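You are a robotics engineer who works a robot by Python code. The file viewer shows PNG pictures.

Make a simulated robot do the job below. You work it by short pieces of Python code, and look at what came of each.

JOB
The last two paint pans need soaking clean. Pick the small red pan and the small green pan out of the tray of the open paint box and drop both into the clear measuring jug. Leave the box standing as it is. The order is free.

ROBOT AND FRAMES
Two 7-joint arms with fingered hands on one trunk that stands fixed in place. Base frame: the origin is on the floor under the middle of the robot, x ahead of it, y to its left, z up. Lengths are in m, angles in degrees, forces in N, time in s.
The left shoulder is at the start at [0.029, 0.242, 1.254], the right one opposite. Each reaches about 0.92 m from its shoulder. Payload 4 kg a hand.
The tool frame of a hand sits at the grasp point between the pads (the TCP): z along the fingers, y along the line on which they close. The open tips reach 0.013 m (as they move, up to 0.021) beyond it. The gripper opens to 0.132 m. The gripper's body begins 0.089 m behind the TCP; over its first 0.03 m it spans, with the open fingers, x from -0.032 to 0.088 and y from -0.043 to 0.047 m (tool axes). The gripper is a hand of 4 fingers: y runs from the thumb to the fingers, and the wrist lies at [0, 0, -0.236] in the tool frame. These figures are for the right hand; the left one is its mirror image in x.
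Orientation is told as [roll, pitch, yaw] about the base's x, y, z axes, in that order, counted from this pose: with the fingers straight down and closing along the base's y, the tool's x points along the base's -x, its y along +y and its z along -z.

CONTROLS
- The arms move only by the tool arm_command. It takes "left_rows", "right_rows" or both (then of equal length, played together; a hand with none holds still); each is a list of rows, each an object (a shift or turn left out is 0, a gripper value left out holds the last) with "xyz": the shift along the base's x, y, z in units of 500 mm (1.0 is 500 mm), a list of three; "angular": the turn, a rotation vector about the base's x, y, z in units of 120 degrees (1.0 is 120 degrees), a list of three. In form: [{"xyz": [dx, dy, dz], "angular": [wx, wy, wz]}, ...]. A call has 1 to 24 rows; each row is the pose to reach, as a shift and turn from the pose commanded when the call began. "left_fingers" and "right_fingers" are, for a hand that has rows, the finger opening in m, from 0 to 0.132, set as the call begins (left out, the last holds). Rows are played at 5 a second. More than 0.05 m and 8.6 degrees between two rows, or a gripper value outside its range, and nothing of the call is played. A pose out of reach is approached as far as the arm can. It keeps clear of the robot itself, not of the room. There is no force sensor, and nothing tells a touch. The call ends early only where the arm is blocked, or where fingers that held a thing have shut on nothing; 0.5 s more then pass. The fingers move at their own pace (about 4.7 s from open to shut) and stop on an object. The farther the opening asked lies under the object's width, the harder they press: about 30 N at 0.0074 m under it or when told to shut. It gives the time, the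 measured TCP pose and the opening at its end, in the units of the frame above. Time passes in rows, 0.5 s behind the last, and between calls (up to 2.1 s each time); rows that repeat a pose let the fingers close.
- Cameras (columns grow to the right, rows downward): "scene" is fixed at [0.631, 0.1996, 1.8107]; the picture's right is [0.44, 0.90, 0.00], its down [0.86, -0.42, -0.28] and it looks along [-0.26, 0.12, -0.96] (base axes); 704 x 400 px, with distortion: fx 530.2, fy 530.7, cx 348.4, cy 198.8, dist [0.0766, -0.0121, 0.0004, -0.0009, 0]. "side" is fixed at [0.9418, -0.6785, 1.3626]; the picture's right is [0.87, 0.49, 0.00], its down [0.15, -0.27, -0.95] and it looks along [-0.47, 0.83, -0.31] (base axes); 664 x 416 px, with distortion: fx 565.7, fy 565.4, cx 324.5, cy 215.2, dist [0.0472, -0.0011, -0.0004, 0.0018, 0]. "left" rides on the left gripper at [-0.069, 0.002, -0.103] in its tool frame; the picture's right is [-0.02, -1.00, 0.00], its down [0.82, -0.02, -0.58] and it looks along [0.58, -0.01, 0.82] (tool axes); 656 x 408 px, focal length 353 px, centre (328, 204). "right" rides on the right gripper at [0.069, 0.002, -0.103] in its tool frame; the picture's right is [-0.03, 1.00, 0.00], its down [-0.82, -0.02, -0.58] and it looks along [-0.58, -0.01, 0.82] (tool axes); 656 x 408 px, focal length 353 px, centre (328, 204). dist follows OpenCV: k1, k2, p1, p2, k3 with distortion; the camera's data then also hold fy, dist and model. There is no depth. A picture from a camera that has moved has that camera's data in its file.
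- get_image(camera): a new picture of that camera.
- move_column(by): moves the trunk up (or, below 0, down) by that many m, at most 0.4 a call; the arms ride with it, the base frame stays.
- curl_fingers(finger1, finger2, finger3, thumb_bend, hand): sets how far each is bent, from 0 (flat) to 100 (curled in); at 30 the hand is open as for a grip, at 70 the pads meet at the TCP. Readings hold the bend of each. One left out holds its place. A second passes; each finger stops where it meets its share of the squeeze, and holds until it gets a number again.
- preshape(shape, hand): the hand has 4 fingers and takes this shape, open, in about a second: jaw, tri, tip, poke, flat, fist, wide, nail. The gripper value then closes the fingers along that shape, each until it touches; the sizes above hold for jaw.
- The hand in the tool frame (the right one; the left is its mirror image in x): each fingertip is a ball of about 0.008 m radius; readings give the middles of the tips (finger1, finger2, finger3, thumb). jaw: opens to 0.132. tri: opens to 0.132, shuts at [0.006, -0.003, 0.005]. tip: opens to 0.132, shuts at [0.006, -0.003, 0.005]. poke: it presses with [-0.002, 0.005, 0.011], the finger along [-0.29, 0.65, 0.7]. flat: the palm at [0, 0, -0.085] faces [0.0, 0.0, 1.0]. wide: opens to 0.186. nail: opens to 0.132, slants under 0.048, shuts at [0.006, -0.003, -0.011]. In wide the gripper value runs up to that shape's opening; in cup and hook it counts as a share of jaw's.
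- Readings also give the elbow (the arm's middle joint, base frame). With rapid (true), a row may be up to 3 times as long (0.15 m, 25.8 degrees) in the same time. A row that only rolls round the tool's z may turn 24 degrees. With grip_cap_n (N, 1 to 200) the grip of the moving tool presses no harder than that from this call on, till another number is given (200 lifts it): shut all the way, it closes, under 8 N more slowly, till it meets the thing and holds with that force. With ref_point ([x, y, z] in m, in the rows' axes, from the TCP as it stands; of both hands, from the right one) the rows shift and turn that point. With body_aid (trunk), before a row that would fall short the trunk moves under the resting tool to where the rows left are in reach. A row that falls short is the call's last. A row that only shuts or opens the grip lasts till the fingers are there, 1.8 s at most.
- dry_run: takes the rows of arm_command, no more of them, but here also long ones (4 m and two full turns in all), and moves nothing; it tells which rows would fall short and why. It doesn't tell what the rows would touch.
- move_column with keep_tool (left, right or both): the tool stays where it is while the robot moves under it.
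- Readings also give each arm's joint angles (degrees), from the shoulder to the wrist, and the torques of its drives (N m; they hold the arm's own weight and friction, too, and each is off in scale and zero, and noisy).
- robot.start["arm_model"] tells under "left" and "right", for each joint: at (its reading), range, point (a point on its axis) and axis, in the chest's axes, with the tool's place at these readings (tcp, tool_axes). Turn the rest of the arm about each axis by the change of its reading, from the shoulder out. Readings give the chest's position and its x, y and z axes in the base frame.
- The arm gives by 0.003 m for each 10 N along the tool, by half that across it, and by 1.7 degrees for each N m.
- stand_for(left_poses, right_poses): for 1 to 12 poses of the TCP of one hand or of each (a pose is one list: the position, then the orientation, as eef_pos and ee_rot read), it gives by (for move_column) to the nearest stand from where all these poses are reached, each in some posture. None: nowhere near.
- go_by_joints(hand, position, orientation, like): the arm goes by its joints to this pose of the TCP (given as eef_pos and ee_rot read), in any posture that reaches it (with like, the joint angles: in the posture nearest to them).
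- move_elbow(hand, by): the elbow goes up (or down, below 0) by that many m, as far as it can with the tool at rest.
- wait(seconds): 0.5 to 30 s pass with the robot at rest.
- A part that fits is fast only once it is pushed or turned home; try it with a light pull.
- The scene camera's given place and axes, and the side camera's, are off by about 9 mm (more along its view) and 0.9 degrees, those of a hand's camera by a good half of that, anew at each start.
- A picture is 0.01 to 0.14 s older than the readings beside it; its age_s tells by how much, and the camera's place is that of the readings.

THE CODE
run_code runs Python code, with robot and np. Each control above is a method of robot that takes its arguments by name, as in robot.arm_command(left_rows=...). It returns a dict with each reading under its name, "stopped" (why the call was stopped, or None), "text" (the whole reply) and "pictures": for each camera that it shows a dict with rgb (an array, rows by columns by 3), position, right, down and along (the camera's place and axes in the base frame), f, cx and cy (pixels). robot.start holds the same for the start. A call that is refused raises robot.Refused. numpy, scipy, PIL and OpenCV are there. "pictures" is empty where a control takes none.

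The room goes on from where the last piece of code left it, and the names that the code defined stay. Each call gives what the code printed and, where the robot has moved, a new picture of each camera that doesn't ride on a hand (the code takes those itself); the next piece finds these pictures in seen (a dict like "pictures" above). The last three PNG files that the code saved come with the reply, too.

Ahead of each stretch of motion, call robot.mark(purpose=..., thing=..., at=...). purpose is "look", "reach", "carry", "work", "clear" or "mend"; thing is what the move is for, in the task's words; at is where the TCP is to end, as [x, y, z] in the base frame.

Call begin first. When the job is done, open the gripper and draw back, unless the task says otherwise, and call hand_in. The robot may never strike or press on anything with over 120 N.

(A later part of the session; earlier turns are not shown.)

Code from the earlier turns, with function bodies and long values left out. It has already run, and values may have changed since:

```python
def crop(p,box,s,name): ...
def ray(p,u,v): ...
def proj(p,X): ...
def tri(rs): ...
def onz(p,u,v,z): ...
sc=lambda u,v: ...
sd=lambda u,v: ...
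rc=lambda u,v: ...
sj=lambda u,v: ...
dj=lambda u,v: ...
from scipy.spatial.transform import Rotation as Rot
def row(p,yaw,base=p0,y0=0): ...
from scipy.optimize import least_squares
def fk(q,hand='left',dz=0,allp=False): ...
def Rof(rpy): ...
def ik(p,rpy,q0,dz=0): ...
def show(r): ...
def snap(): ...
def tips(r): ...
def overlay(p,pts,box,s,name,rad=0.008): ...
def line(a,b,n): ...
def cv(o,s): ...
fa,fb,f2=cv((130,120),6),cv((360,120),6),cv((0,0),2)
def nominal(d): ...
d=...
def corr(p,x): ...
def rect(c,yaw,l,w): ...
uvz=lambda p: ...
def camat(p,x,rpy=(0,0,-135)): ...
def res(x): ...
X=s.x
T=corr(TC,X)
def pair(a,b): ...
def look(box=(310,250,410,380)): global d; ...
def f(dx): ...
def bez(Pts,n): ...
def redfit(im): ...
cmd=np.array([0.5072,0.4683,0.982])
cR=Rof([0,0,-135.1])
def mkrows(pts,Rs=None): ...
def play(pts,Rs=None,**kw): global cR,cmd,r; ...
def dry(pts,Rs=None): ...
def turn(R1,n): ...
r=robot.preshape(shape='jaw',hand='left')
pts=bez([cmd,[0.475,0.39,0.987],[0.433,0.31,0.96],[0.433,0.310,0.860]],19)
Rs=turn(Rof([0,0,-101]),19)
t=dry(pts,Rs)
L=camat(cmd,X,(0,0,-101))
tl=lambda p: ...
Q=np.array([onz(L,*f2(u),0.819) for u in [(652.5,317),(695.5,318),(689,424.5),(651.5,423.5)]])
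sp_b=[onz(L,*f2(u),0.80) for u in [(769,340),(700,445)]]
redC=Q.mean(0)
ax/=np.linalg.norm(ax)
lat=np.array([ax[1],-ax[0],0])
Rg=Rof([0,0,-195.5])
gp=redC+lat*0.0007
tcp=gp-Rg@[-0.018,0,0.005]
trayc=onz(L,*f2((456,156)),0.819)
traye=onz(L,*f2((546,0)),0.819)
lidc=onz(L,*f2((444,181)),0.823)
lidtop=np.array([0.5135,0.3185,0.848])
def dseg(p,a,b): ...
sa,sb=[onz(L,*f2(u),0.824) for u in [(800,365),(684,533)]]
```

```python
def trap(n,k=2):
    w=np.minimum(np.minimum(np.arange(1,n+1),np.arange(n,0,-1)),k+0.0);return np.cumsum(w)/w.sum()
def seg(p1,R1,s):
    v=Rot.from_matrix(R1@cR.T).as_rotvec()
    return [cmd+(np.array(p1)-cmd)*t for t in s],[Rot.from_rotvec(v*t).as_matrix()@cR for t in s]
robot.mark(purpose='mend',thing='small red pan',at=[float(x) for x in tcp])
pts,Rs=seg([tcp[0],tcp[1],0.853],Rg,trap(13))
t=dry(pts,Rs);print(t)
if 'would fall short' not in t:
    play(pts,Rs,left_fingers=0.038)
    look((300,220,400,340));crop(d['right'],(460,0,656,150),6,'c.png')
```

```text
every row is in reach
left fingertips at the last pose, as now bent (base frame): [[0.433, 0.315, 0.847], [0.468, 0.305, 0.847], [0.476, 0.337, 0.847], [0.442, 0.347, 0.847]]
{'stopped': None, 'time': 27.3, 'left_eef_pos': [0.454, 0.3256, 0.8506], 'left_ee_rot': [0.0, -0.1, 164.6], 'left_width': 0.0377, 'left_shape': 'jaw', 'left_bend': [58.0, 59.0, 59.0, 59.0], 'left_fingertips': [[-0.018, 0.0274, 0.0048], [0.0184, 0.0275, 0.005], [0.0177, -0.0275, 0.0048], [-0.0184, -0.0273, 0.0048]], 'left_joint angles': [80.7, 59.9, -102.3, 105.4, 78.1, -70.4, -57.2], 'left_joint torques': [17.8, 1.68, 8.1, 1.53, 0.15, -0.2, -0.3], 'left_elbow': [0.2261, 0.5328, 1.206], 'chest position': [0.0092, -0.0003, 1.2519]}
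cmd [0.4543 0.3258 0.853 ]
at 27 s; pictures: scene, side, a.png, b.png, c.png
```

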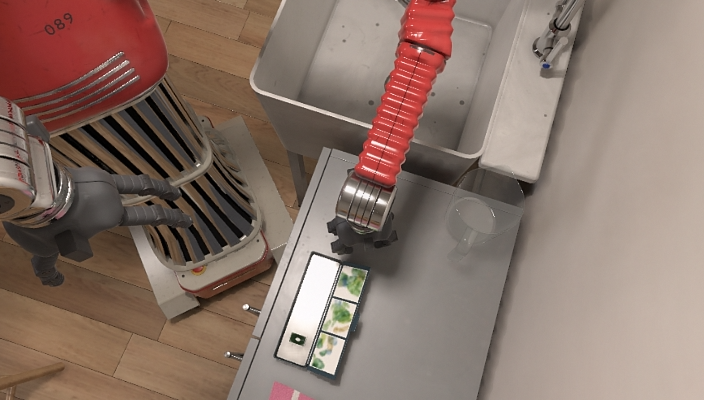

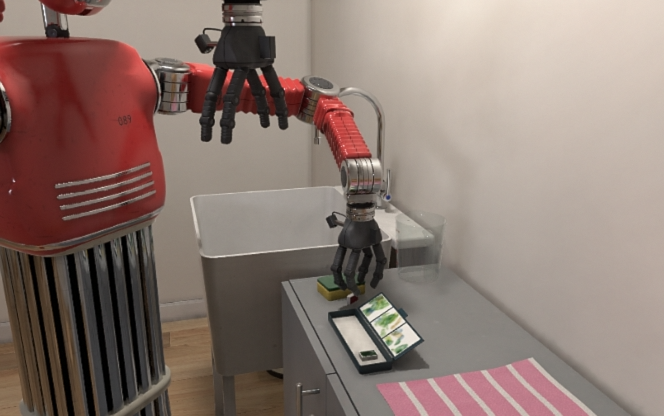

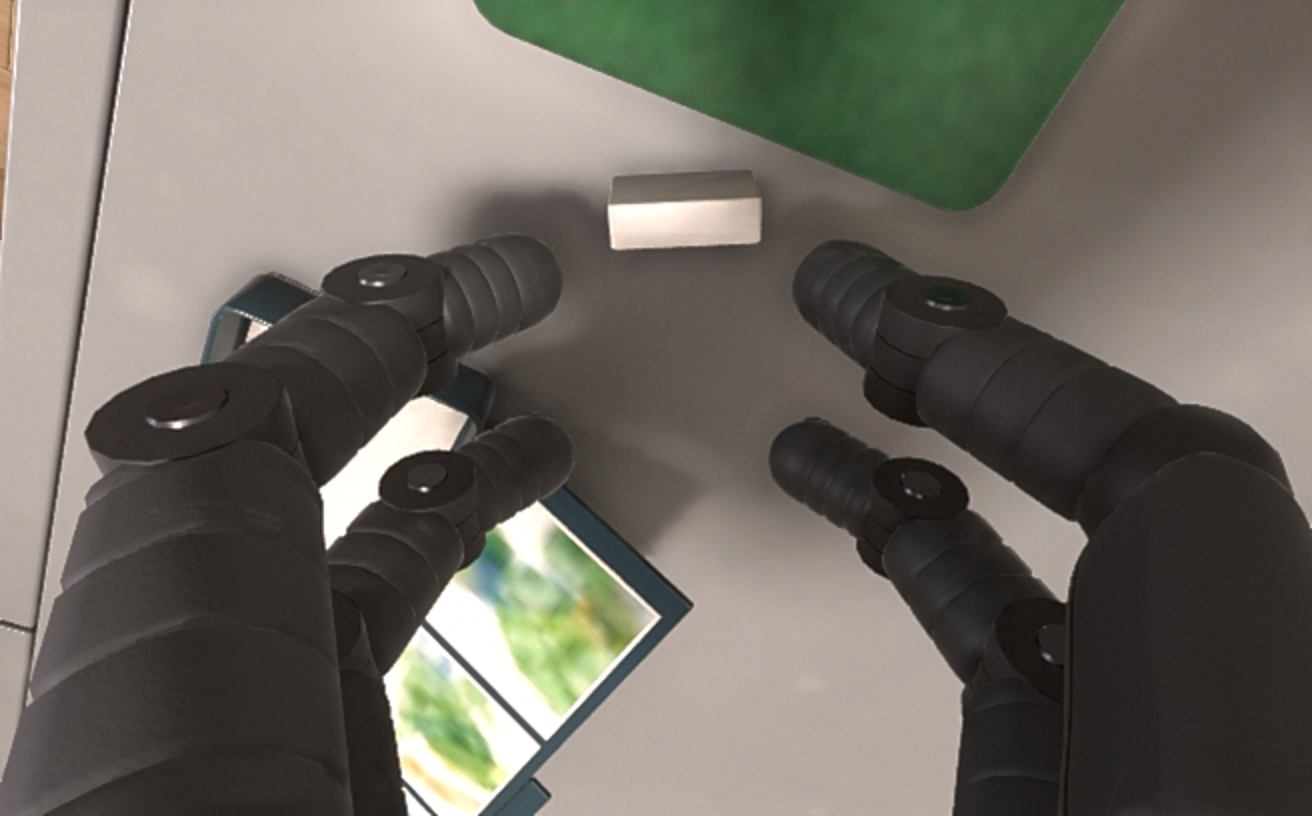

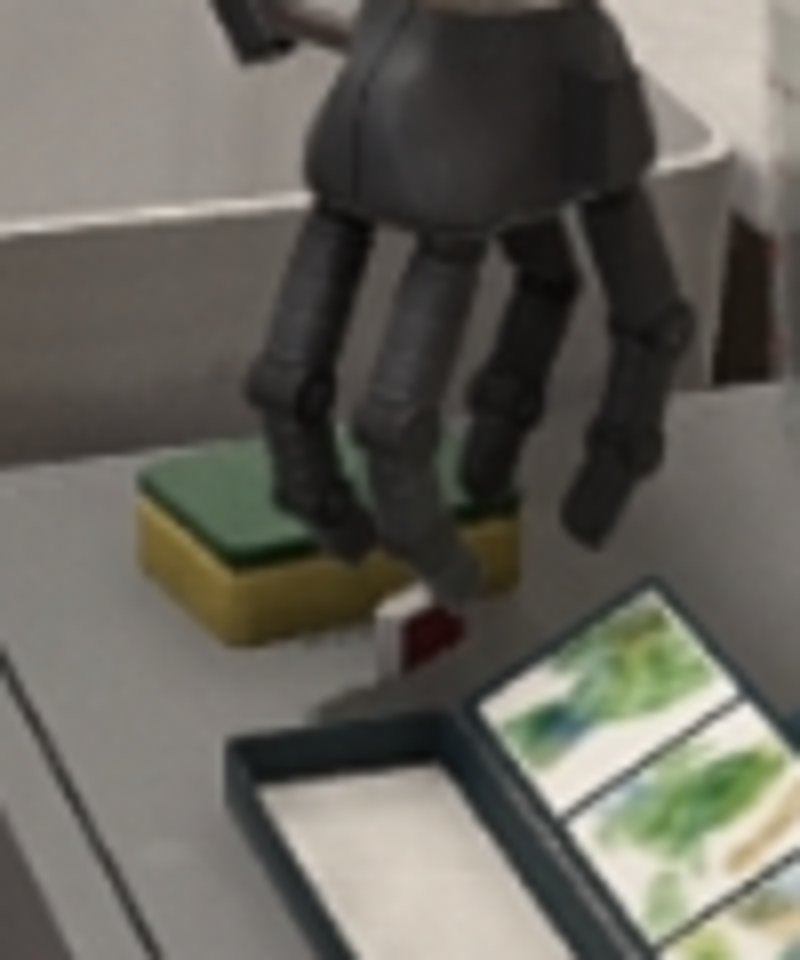

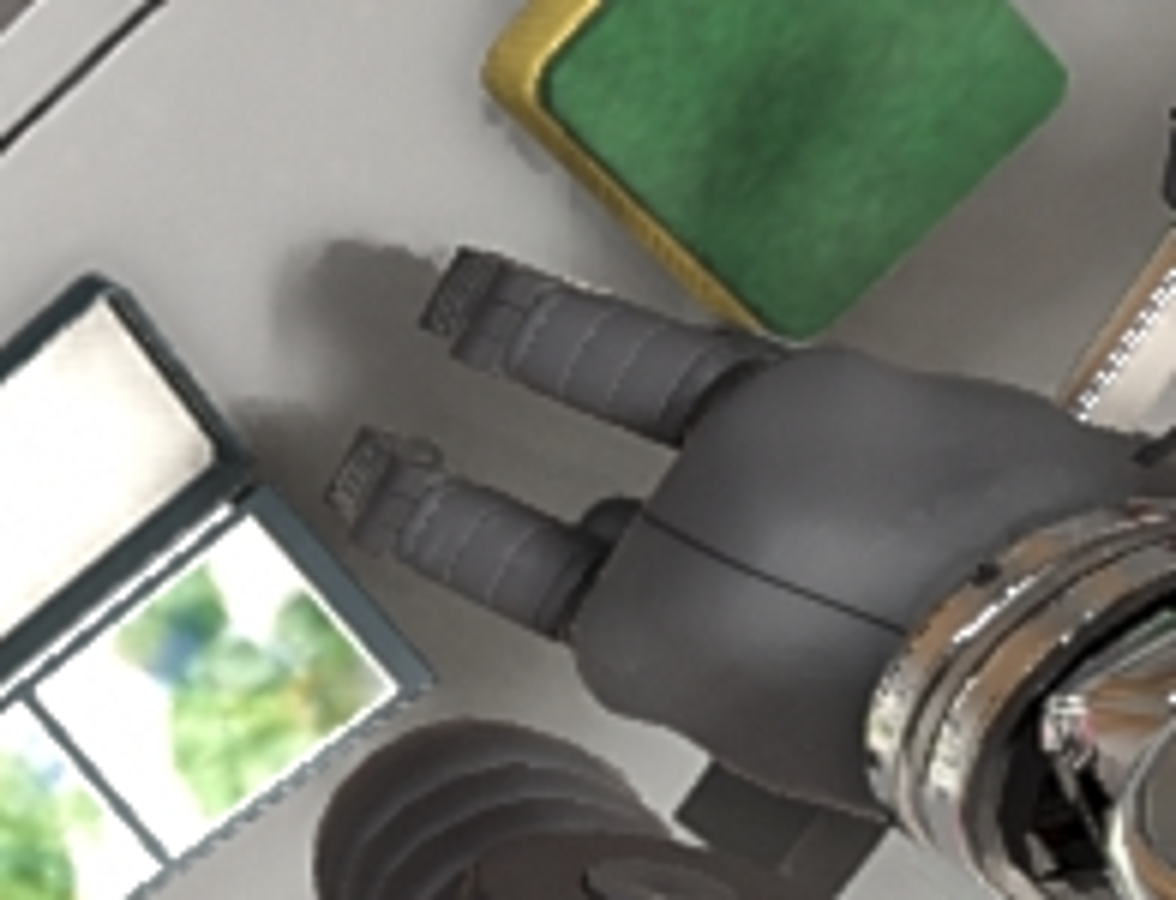

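```python
L=camat(cmd,X,(0,0,-195.5))
for z in (0.819,0.821):
    Q2=np.array([onz(L,*f2(u),z) for u in [(608,204),(762,196),(760,243),(611,250)]]);print(z,Q2.mean(0),tl(Q2.mean(0)),[tl(q) for q in Q2])
    print('foot',[tl(onz(L,*f2(u),z-0.019)) for u in [(612,176),(753,169)]])
print('sponge',[tl(onz(L,*f2(u),0.829)) for u in [(780,145),(930,205),(960,210),(990,202)]])
```

```text
0.819 [0.4371 0.3325 0.819 ] [-0.0183 -0.0019  0.034 ] [array([-0.0219,  0.0133,  0.034 ]), array([-0.0242, -0.0166,  0.034 ]), array([-0.0147, -0.0172,  0.034 ]), array([-0.0125,  0.0129,  0.034 ])]
foot [array([-0.0218,  0.0136,  0.053 ]), array([-0.024, -0.017,  0.053])]
0.821 [0.4364 0.3326 0.821 ] [-0.019  -0.0018  0.032 ] [array([-0.0226,  0.0132,  0.032 ]), array([-0.0248, -0.0163,  0.032 ]), array([-0.0154, -0.0169,  0.032 ]), array([-0.0133,  0.0128,  0.032 ])]
foot [array([-0.0224,  0.0135,  0.051 ]), array([-0.0245, -0.0167,  0.051 ])]
sponge [array([-0.0363, -0.0172,  0.024 ]), array([-0.0264, -0.0457,  0.024 ]), array([-0.0256, -0.0513,  0.024 ]), array([-0.0272, -0.0564,  0.024 ])]
at 27 s; pictures: none, as the robot has not moved
```

```python
g=cmd+cR@[0,-0.0016,0];g[2]=0.8185
pts=line(cmd,g,6)
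for p in pts[1:]: p[:2]=g[:2]
play(pts)
if not r['stopped']:
    dd_=robot.get_image(camera='left')['pictures']['left']
    play([g]*3,left_fingers=0.023,grip_cap_n=10)
    look((300,220,400,340));crop(dd_,(0,0,656,408),2,'c.png')
```

```text
{'stopped': None, 'time': 28.8, 'left_eef_pos': [0.4542, 0.328, 0.8184], 'left_ee_rot': [0.0, -0.1, 164.7], 'left_width': 0.0377, 'left_shape': 'jaw', 'left_bend': [58.0, 59.0, 59.0, 59.0], 'left_fingertips': [[-0.018, 0.0274, 0.0048], [0.0184, 0.0275, 0.005], [0.0177, -0.0275, 0.0048], [-0.0184, -0.0273, 0.0048]], 'left_joint angles': [78.6, 58.0, -105.0, 102.0, 76.6, -66.1, -57.5], 'left_joint torques': [17.31, 2.1, 7.81, 1.34, -0.01, 0.02, -0.35], 'left_elbow': [0.236, 0.5241, 1.1931], 'chest position': [0.0093, -0.0002, 1.2514]}
cmd [0.4547 0.3273 0.8185]
{'stopped': None, 'time': 30.5, 'left_eef_pos': [0.4542, 0.3281, 0.8187], 'left_ee_rot': [0.0, -0.1, 164.7], 'left_width': 0.0222, 'left_shape': 'jaw', 'left_bend': [61.0, 66.0, 67.0, 63.0], 'left_fingertips': [[-0.0178, 0.0218, 0.005], [0.0175, 0.0152, 0.0042], [0.0183, -0.0152, 0.0039], [-0.0175, -0.0208, 0.0059]], 'left_joint angles': [78.6, 58.1, -104.9, 102.1, 76.6, -66.2, -57.5], 'left_joint torques': [17.92, 1.21, 7.67, 1.42, 0.17, -0.17, -0.33], 'left_elbow': [0.236, 0.5241, 1.1931], 'chest position': [0.0093, -0.0003, 1.2514]}
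cmd [0.4547 0.3273 0.8185]
at 31 s; pictures: scene, side, a.png, b.png, c.png
```

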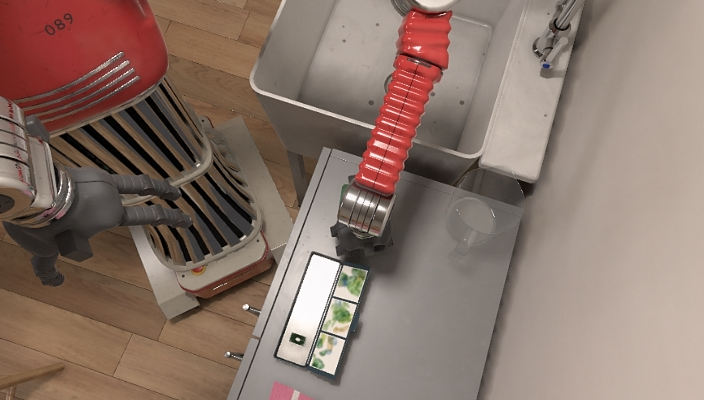

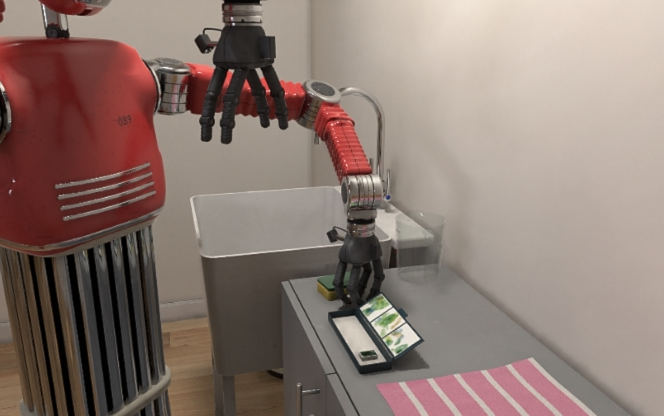

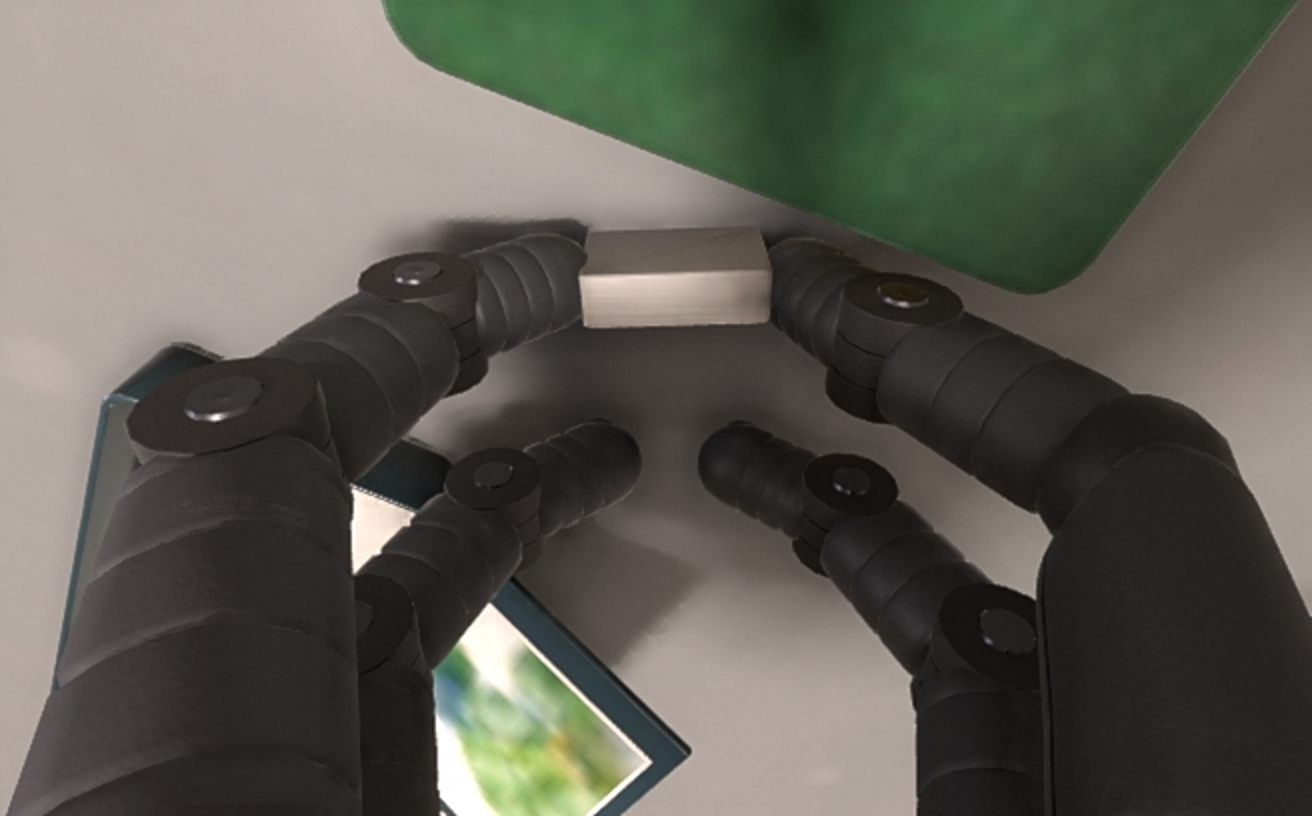

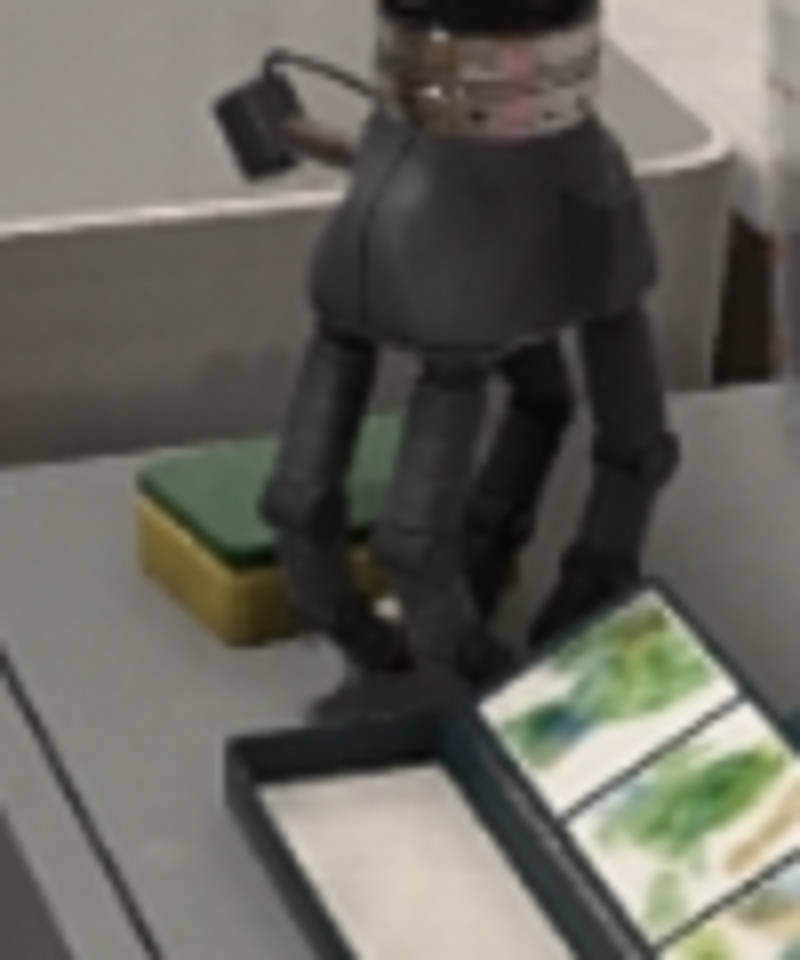

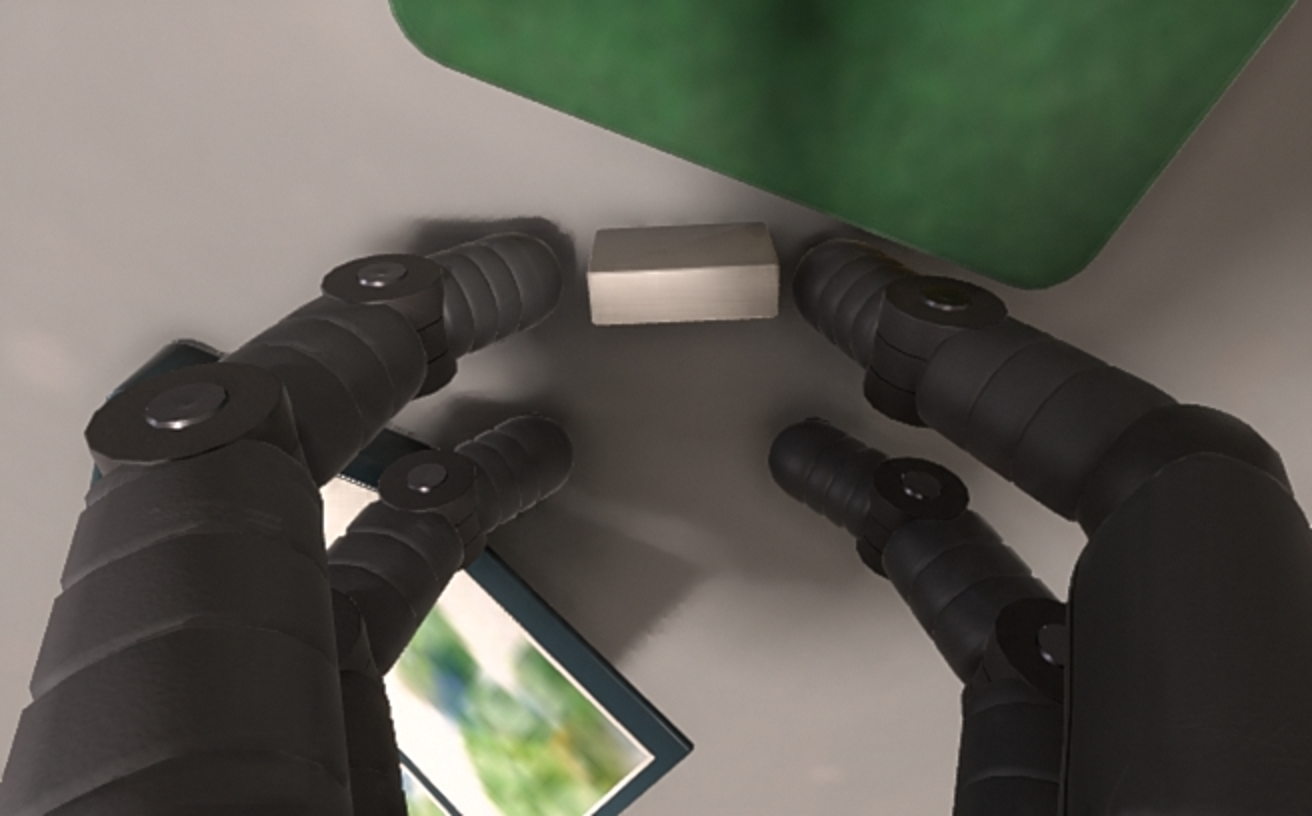

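```python
robot.mark(purpose='carry',thing='small red pan',at=[0.509,0.535,0.94])
play([cmd+[0,0,h] for h in (0.004,0.011,0.019,0.027,0.035,0.043)])
look((300,220,400,340))
Lj=camat(np.array([0.5072,0.4683,0.982]),X,(0,0,-135.1))
for z in (0.939,0.943,0.947):
    R_=np.array([onz(Lj,*f2(u),z) for u in [(626,470),(690,590),(790,628),(865,626),(900,266),(1000,285),(1060,565),(660,375)]])
    s=least_squares(lambda c:np.linalg.norm(R_[:,:2]-c[:2],axis=1)-c[2],[0.51,0.535,0.06]);print(z,s.x,s.fun)
```

```text
{'stopped': None, 'time': 32.2, 'left_eef_pos': [0.4549, 0.3275, 0.8613], 'left_ee_rot': [0.0, -0.1, 164.7], 'left_width': 0.0242, 'left_shape': 'jaw', 'left_bend': [61.0, 64.0, 64.0, 63.0], 'left_fingertips': [[-0.0178, 0.0218, 0.005], [0.0182, 0.018, 0.0047], [0.0184, -0.0179, 0.0039], [-0.0175, -0.0208, 0.0059]], 'left_joint angles': [82.1, 60.1, -102.5, 105.6, 79.1, -71.2, -57.4], 'left_joint torques': [17.34, 1.19, 8.09, 1.51, 0.03, -0.2, -0.29], 'left_elbow': [0.2274, 0.536, 1.2131], 'chest position': [0.0095, -0.0003, 1.2514]}
cmd [0.4547 0.3273 0.8615]
0.939 [0.5076 0.5467 0.0638] [ 0.0019 -0.0001 -0.0015 -0.0037 -0.0014 -0.0029  0.0054  0.0023]
0.943 [0.5063 0.5431 0.062 ] [ 0.0019 -0.0001 -0.0015 -0.0036 -0.0013 -0.0028  0.0052  0.0022]
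0.947 [0.5051 0.5396 0.0603] [ 0.0018 -0.0001 -0.0014 -0.0035 -0.0013 -0.0027  0.0051  0.0022]
at 32 s; pictures: scene, side, a.png, b.png, c.png
```

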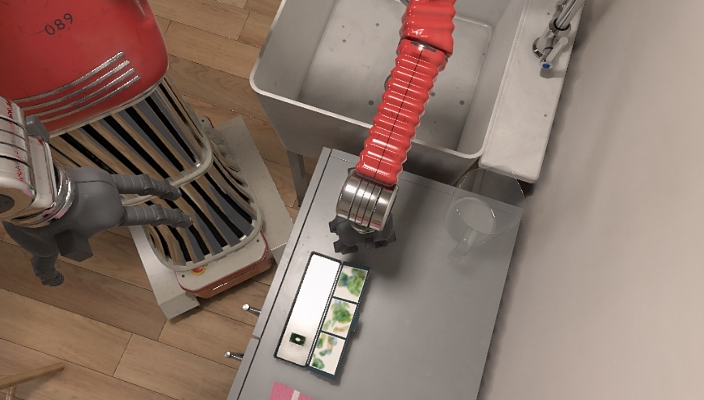

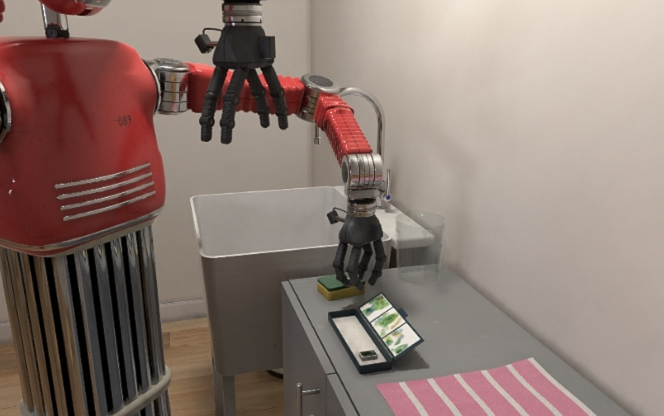

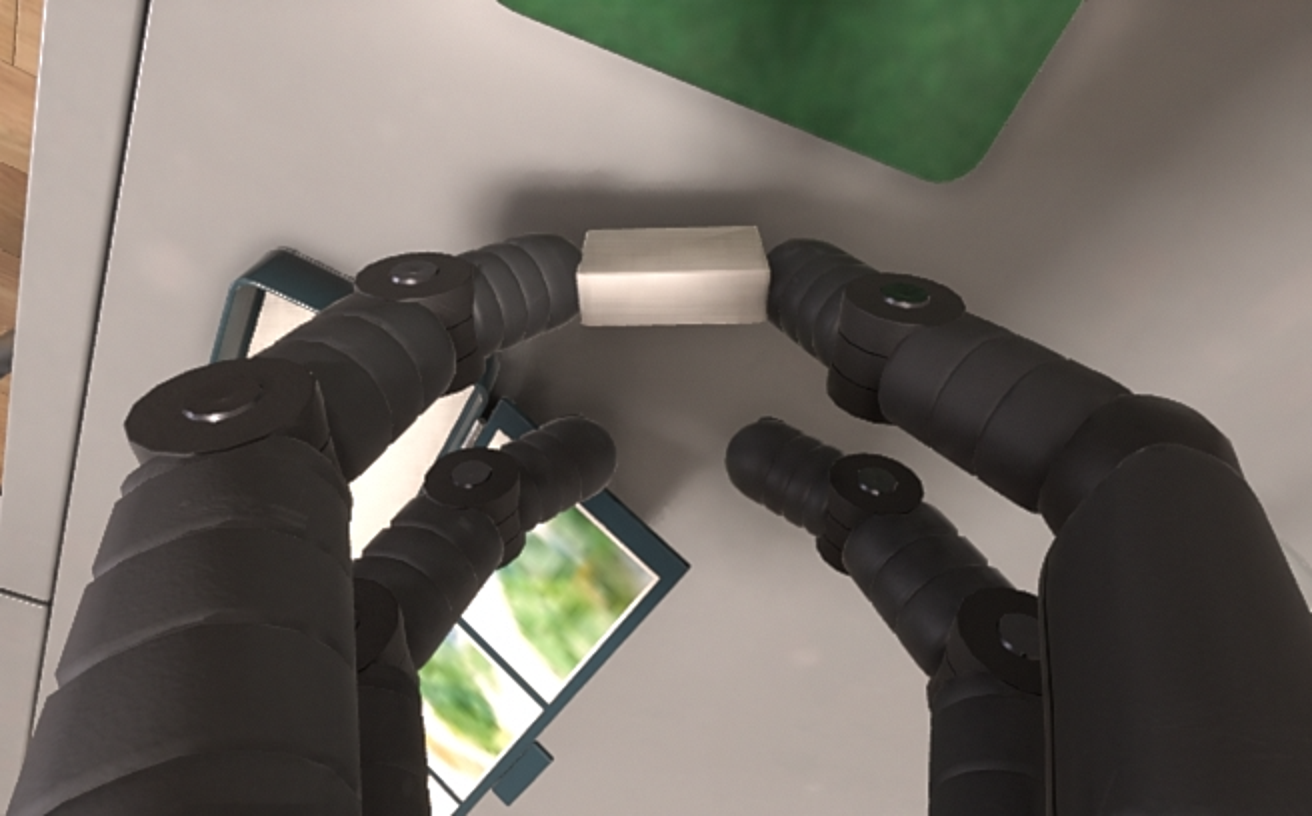

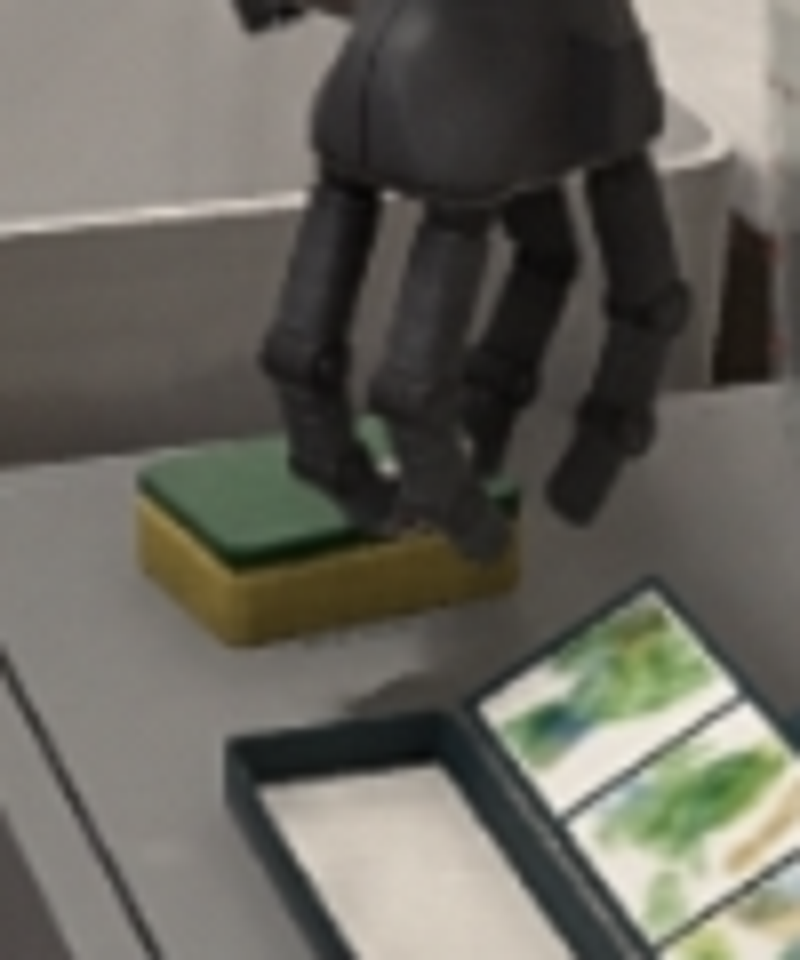

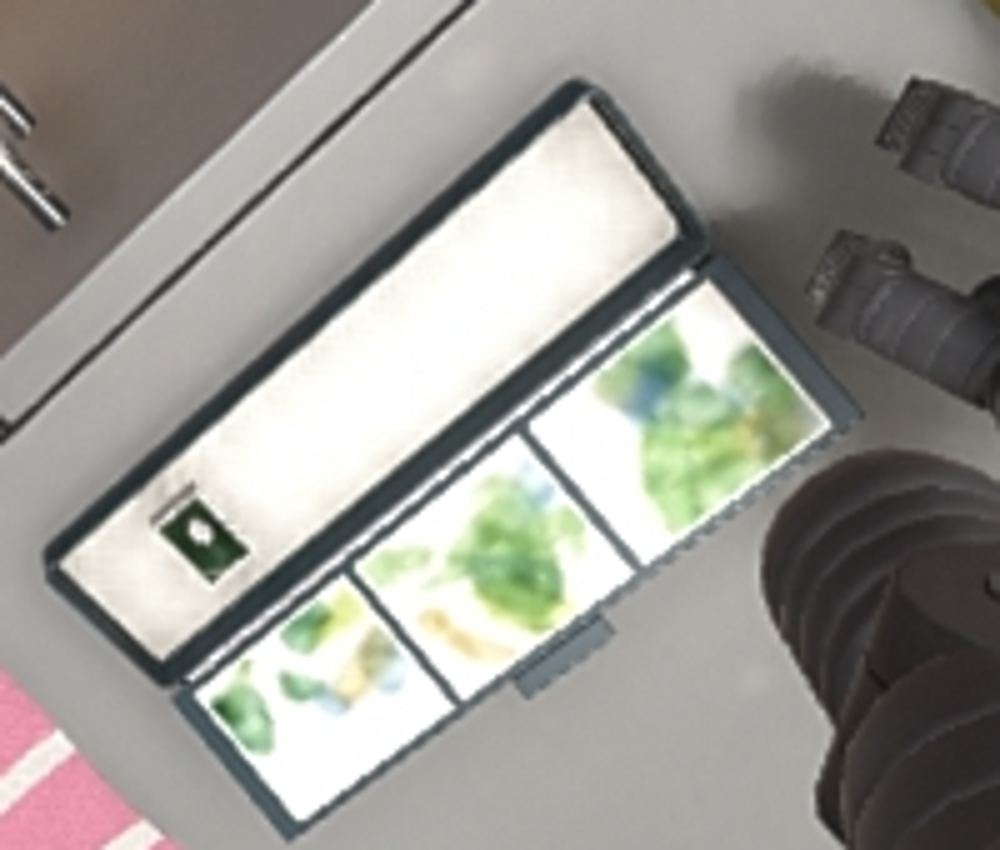

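```python
JC=np.array([0.507,0.538]);JZ=0.945;JR=0.059
def jugclear(pts,Rs,tp):
    out=[]
    for p,R in zip(pts,Rs):
        W=p+np.array(tp)@R.T;rr=np.linalg.norm(W[:,:2]-JC,axis=1)
        out.append(np.hypot(rr-JR,np.maximum(W[:,2]-JZ,0)).min())
    return np.round(out,3)
pts=bez([cmd,[0.455,0.335,1.0],[0.505,0.53,1.04],[0.507,0.538,0.950]],20);Rs=turn(Rof([0,0,-165]),20)
tp=[[x,s*y,z] for x in (-.018,.018) for s in (-1,1) for y,z in [(0.022,0.005),(0.036,-0.013),(0.045,-0.047)]]+[[-.018,0,0.012]]
c=jugclear(pts,Rs,tp);print(c);t=dry(pts,Rs);print(t)
if 'would fall short' not in t and c.min()>0.022:
    play(pts,Rs)
    look((360,120,480,300));crop(d['scene'],(400,120,600,290),5,'c.png')
```

```text
[0.113 0.113 0.112 0.108 0.102 0.096 0.089 0.077 0.067 0.057 0.048 0.047
 0.043 0.039 0.039 0.034 0.031 0.03  0.027 0.026]
every row is in reach
left fingertips at the last pose, as now bent (base frame): [[0.496, 0.513, 0.944], [0.53, 0.526, 0.945], [0.52, 0.561, 0.945], [0.485, 0.553, 0.943]]
{'stopped': None, 'time': 36.7, 'left_eef_pos': [0.507, 0.5378, 0.9496], 'left_ee_rot': [-0.1, -0.1, -165.0], 'left_width': 0.0232, 'left_shape': 'jaw', 'left_bend': [62.0, 69.0, 69.0, 63.0], 'left_fingertips': [[-0.0178, 0.0218, 0.005], [0.0177, 0.0117, 0.002], [0.018, -0.0107, 0.0026], [-0.0184, -0.0198, 0.0053]], 'left_joint angles': [89.3, 69.1, -97.0, 78.7, 91.0, -80.5, -65.4], 'left_joint torques': [16.24, -1.37, 8.57, -0.06, 0.24, -0.21, -0.32], 'left_elbow': [0.1825, 0.5624, 1.2403], 'chest position': [0.0092, -0.0003, 1.252]}
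cmd [0.507 0.538 0.95 ]
at 37 s; pictures: scene, side, a.png, b.png, c.png
```

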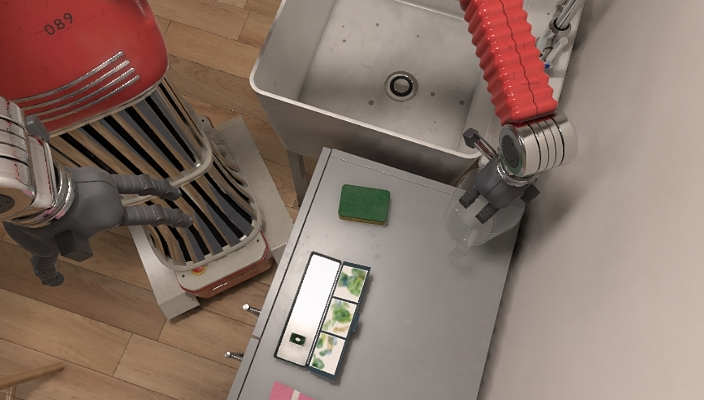

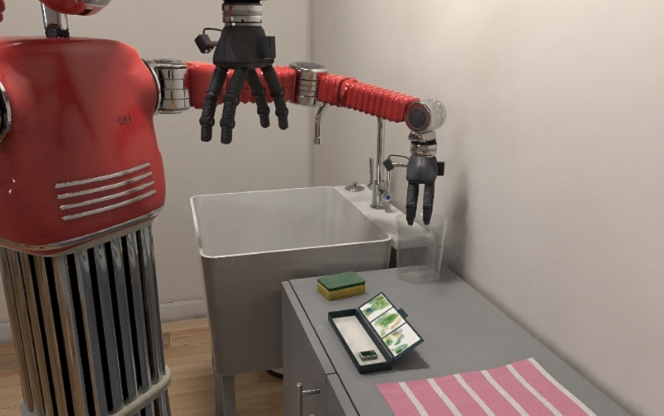

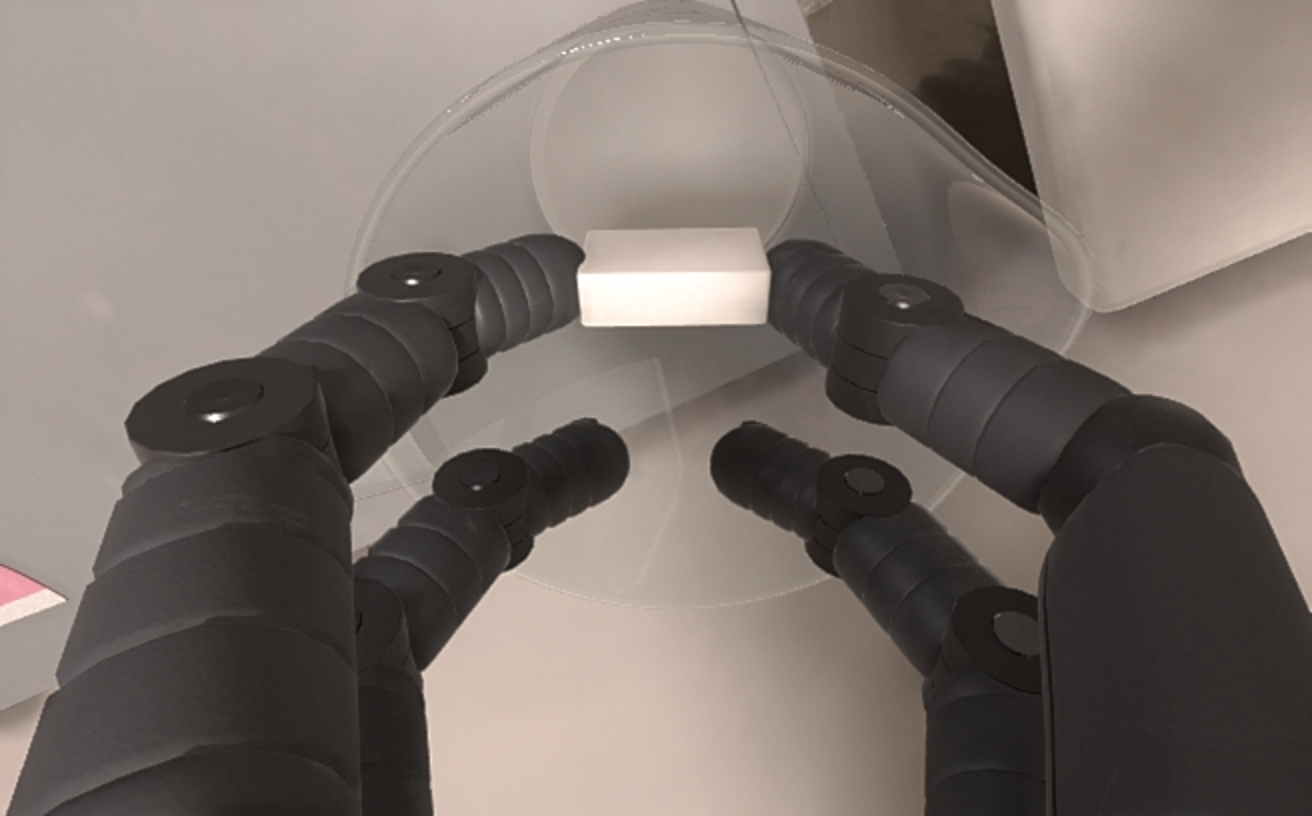

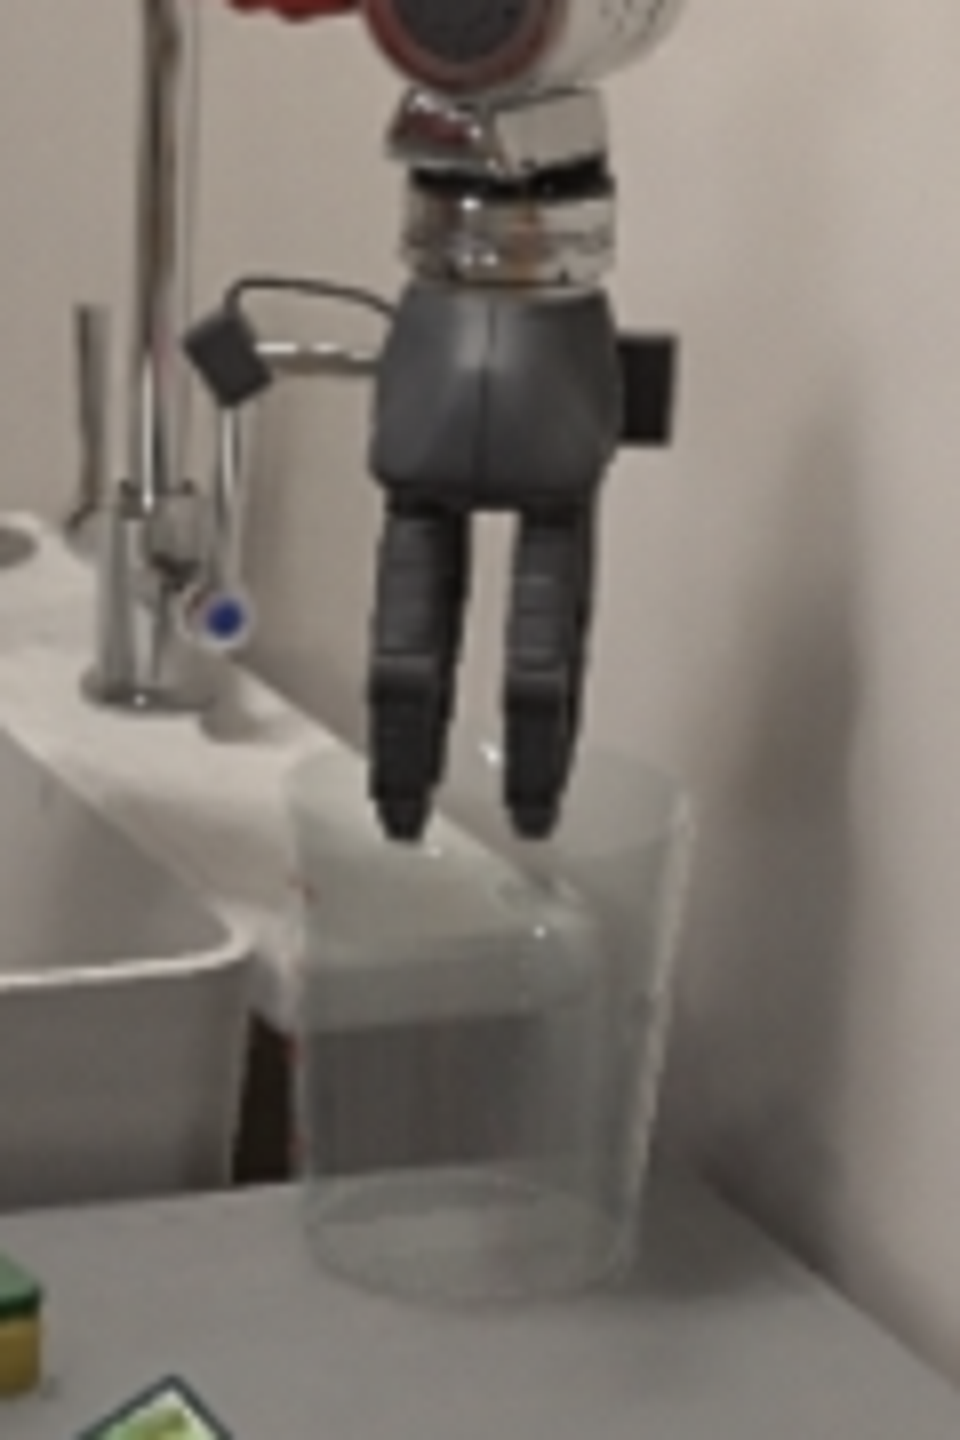

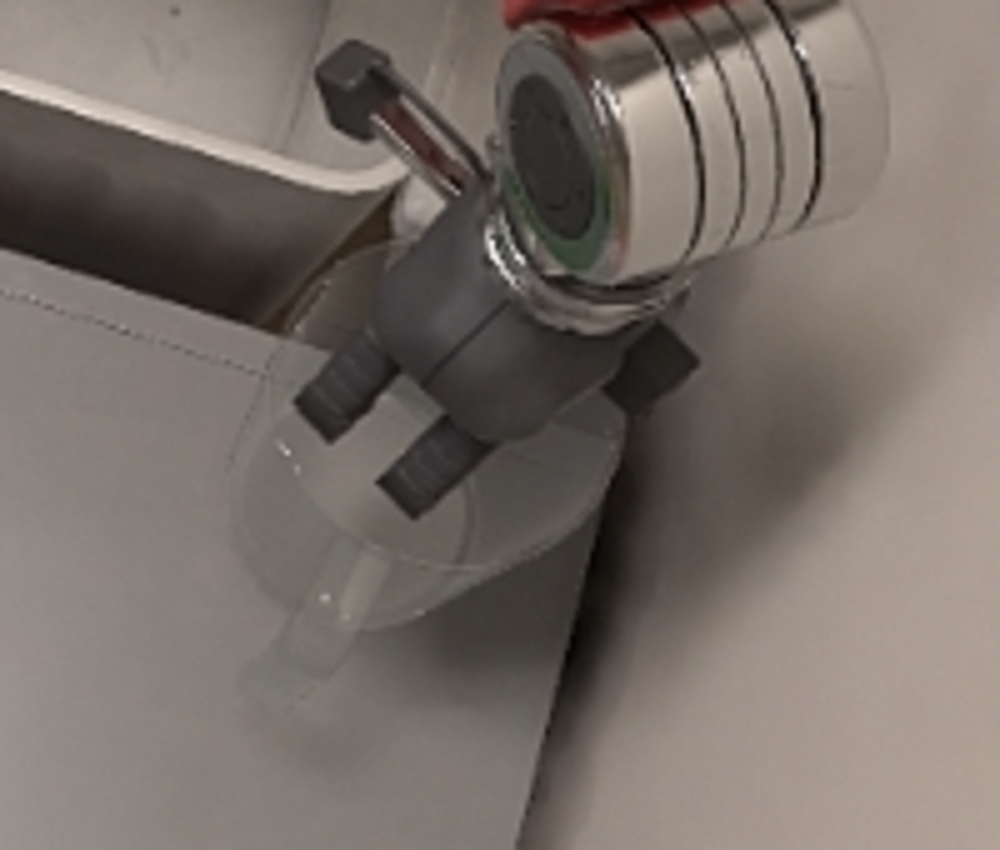

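```python
robot.mark(purpose='clear',thing='small red pan',at=[float(x) for x in cmd])
play([cmd.copy()],left_fingers=0.036)
look((360,120,480,300));crop(d['scene'],(400,120,600,290),5,'c.png')
```

```text
{'stopped': None, 'time': 38.0, 'left_eef_pos': [0.5075, 0.5375, 0.95], 'left_ee_rot': [0.0, -0.2, -164.7], 'left_width': 0.0347, 'left_shape': 'jaw', 'left_bend': [59.0, 60.0, 60.0, 59.0], 'left_fingertips': [[-0.0177, 0.0266, 0.0058], [0.0178, 0.0244, 0.0049], [0.018, -0.0235, 0.0052], [-0.0178, -0.0261, 0.0058]], 'left_joint angles': [89.3, 69.0, -97.0, 78.6, 91.0, -80.6, -65.2], 'left_joint torques': [16.9, -0.69, 8.28, -0.11, 0.12, -0.07, -0.32], 'left_elbow': [0.1825, 0.5612, 1.2437], 'chest position': [0.0093, -0.0002, 1.252]}
cmd [0.507 0.538 0.95 ]
at 38 s; pictures: scene, side, a.png, b.png, c.png
```

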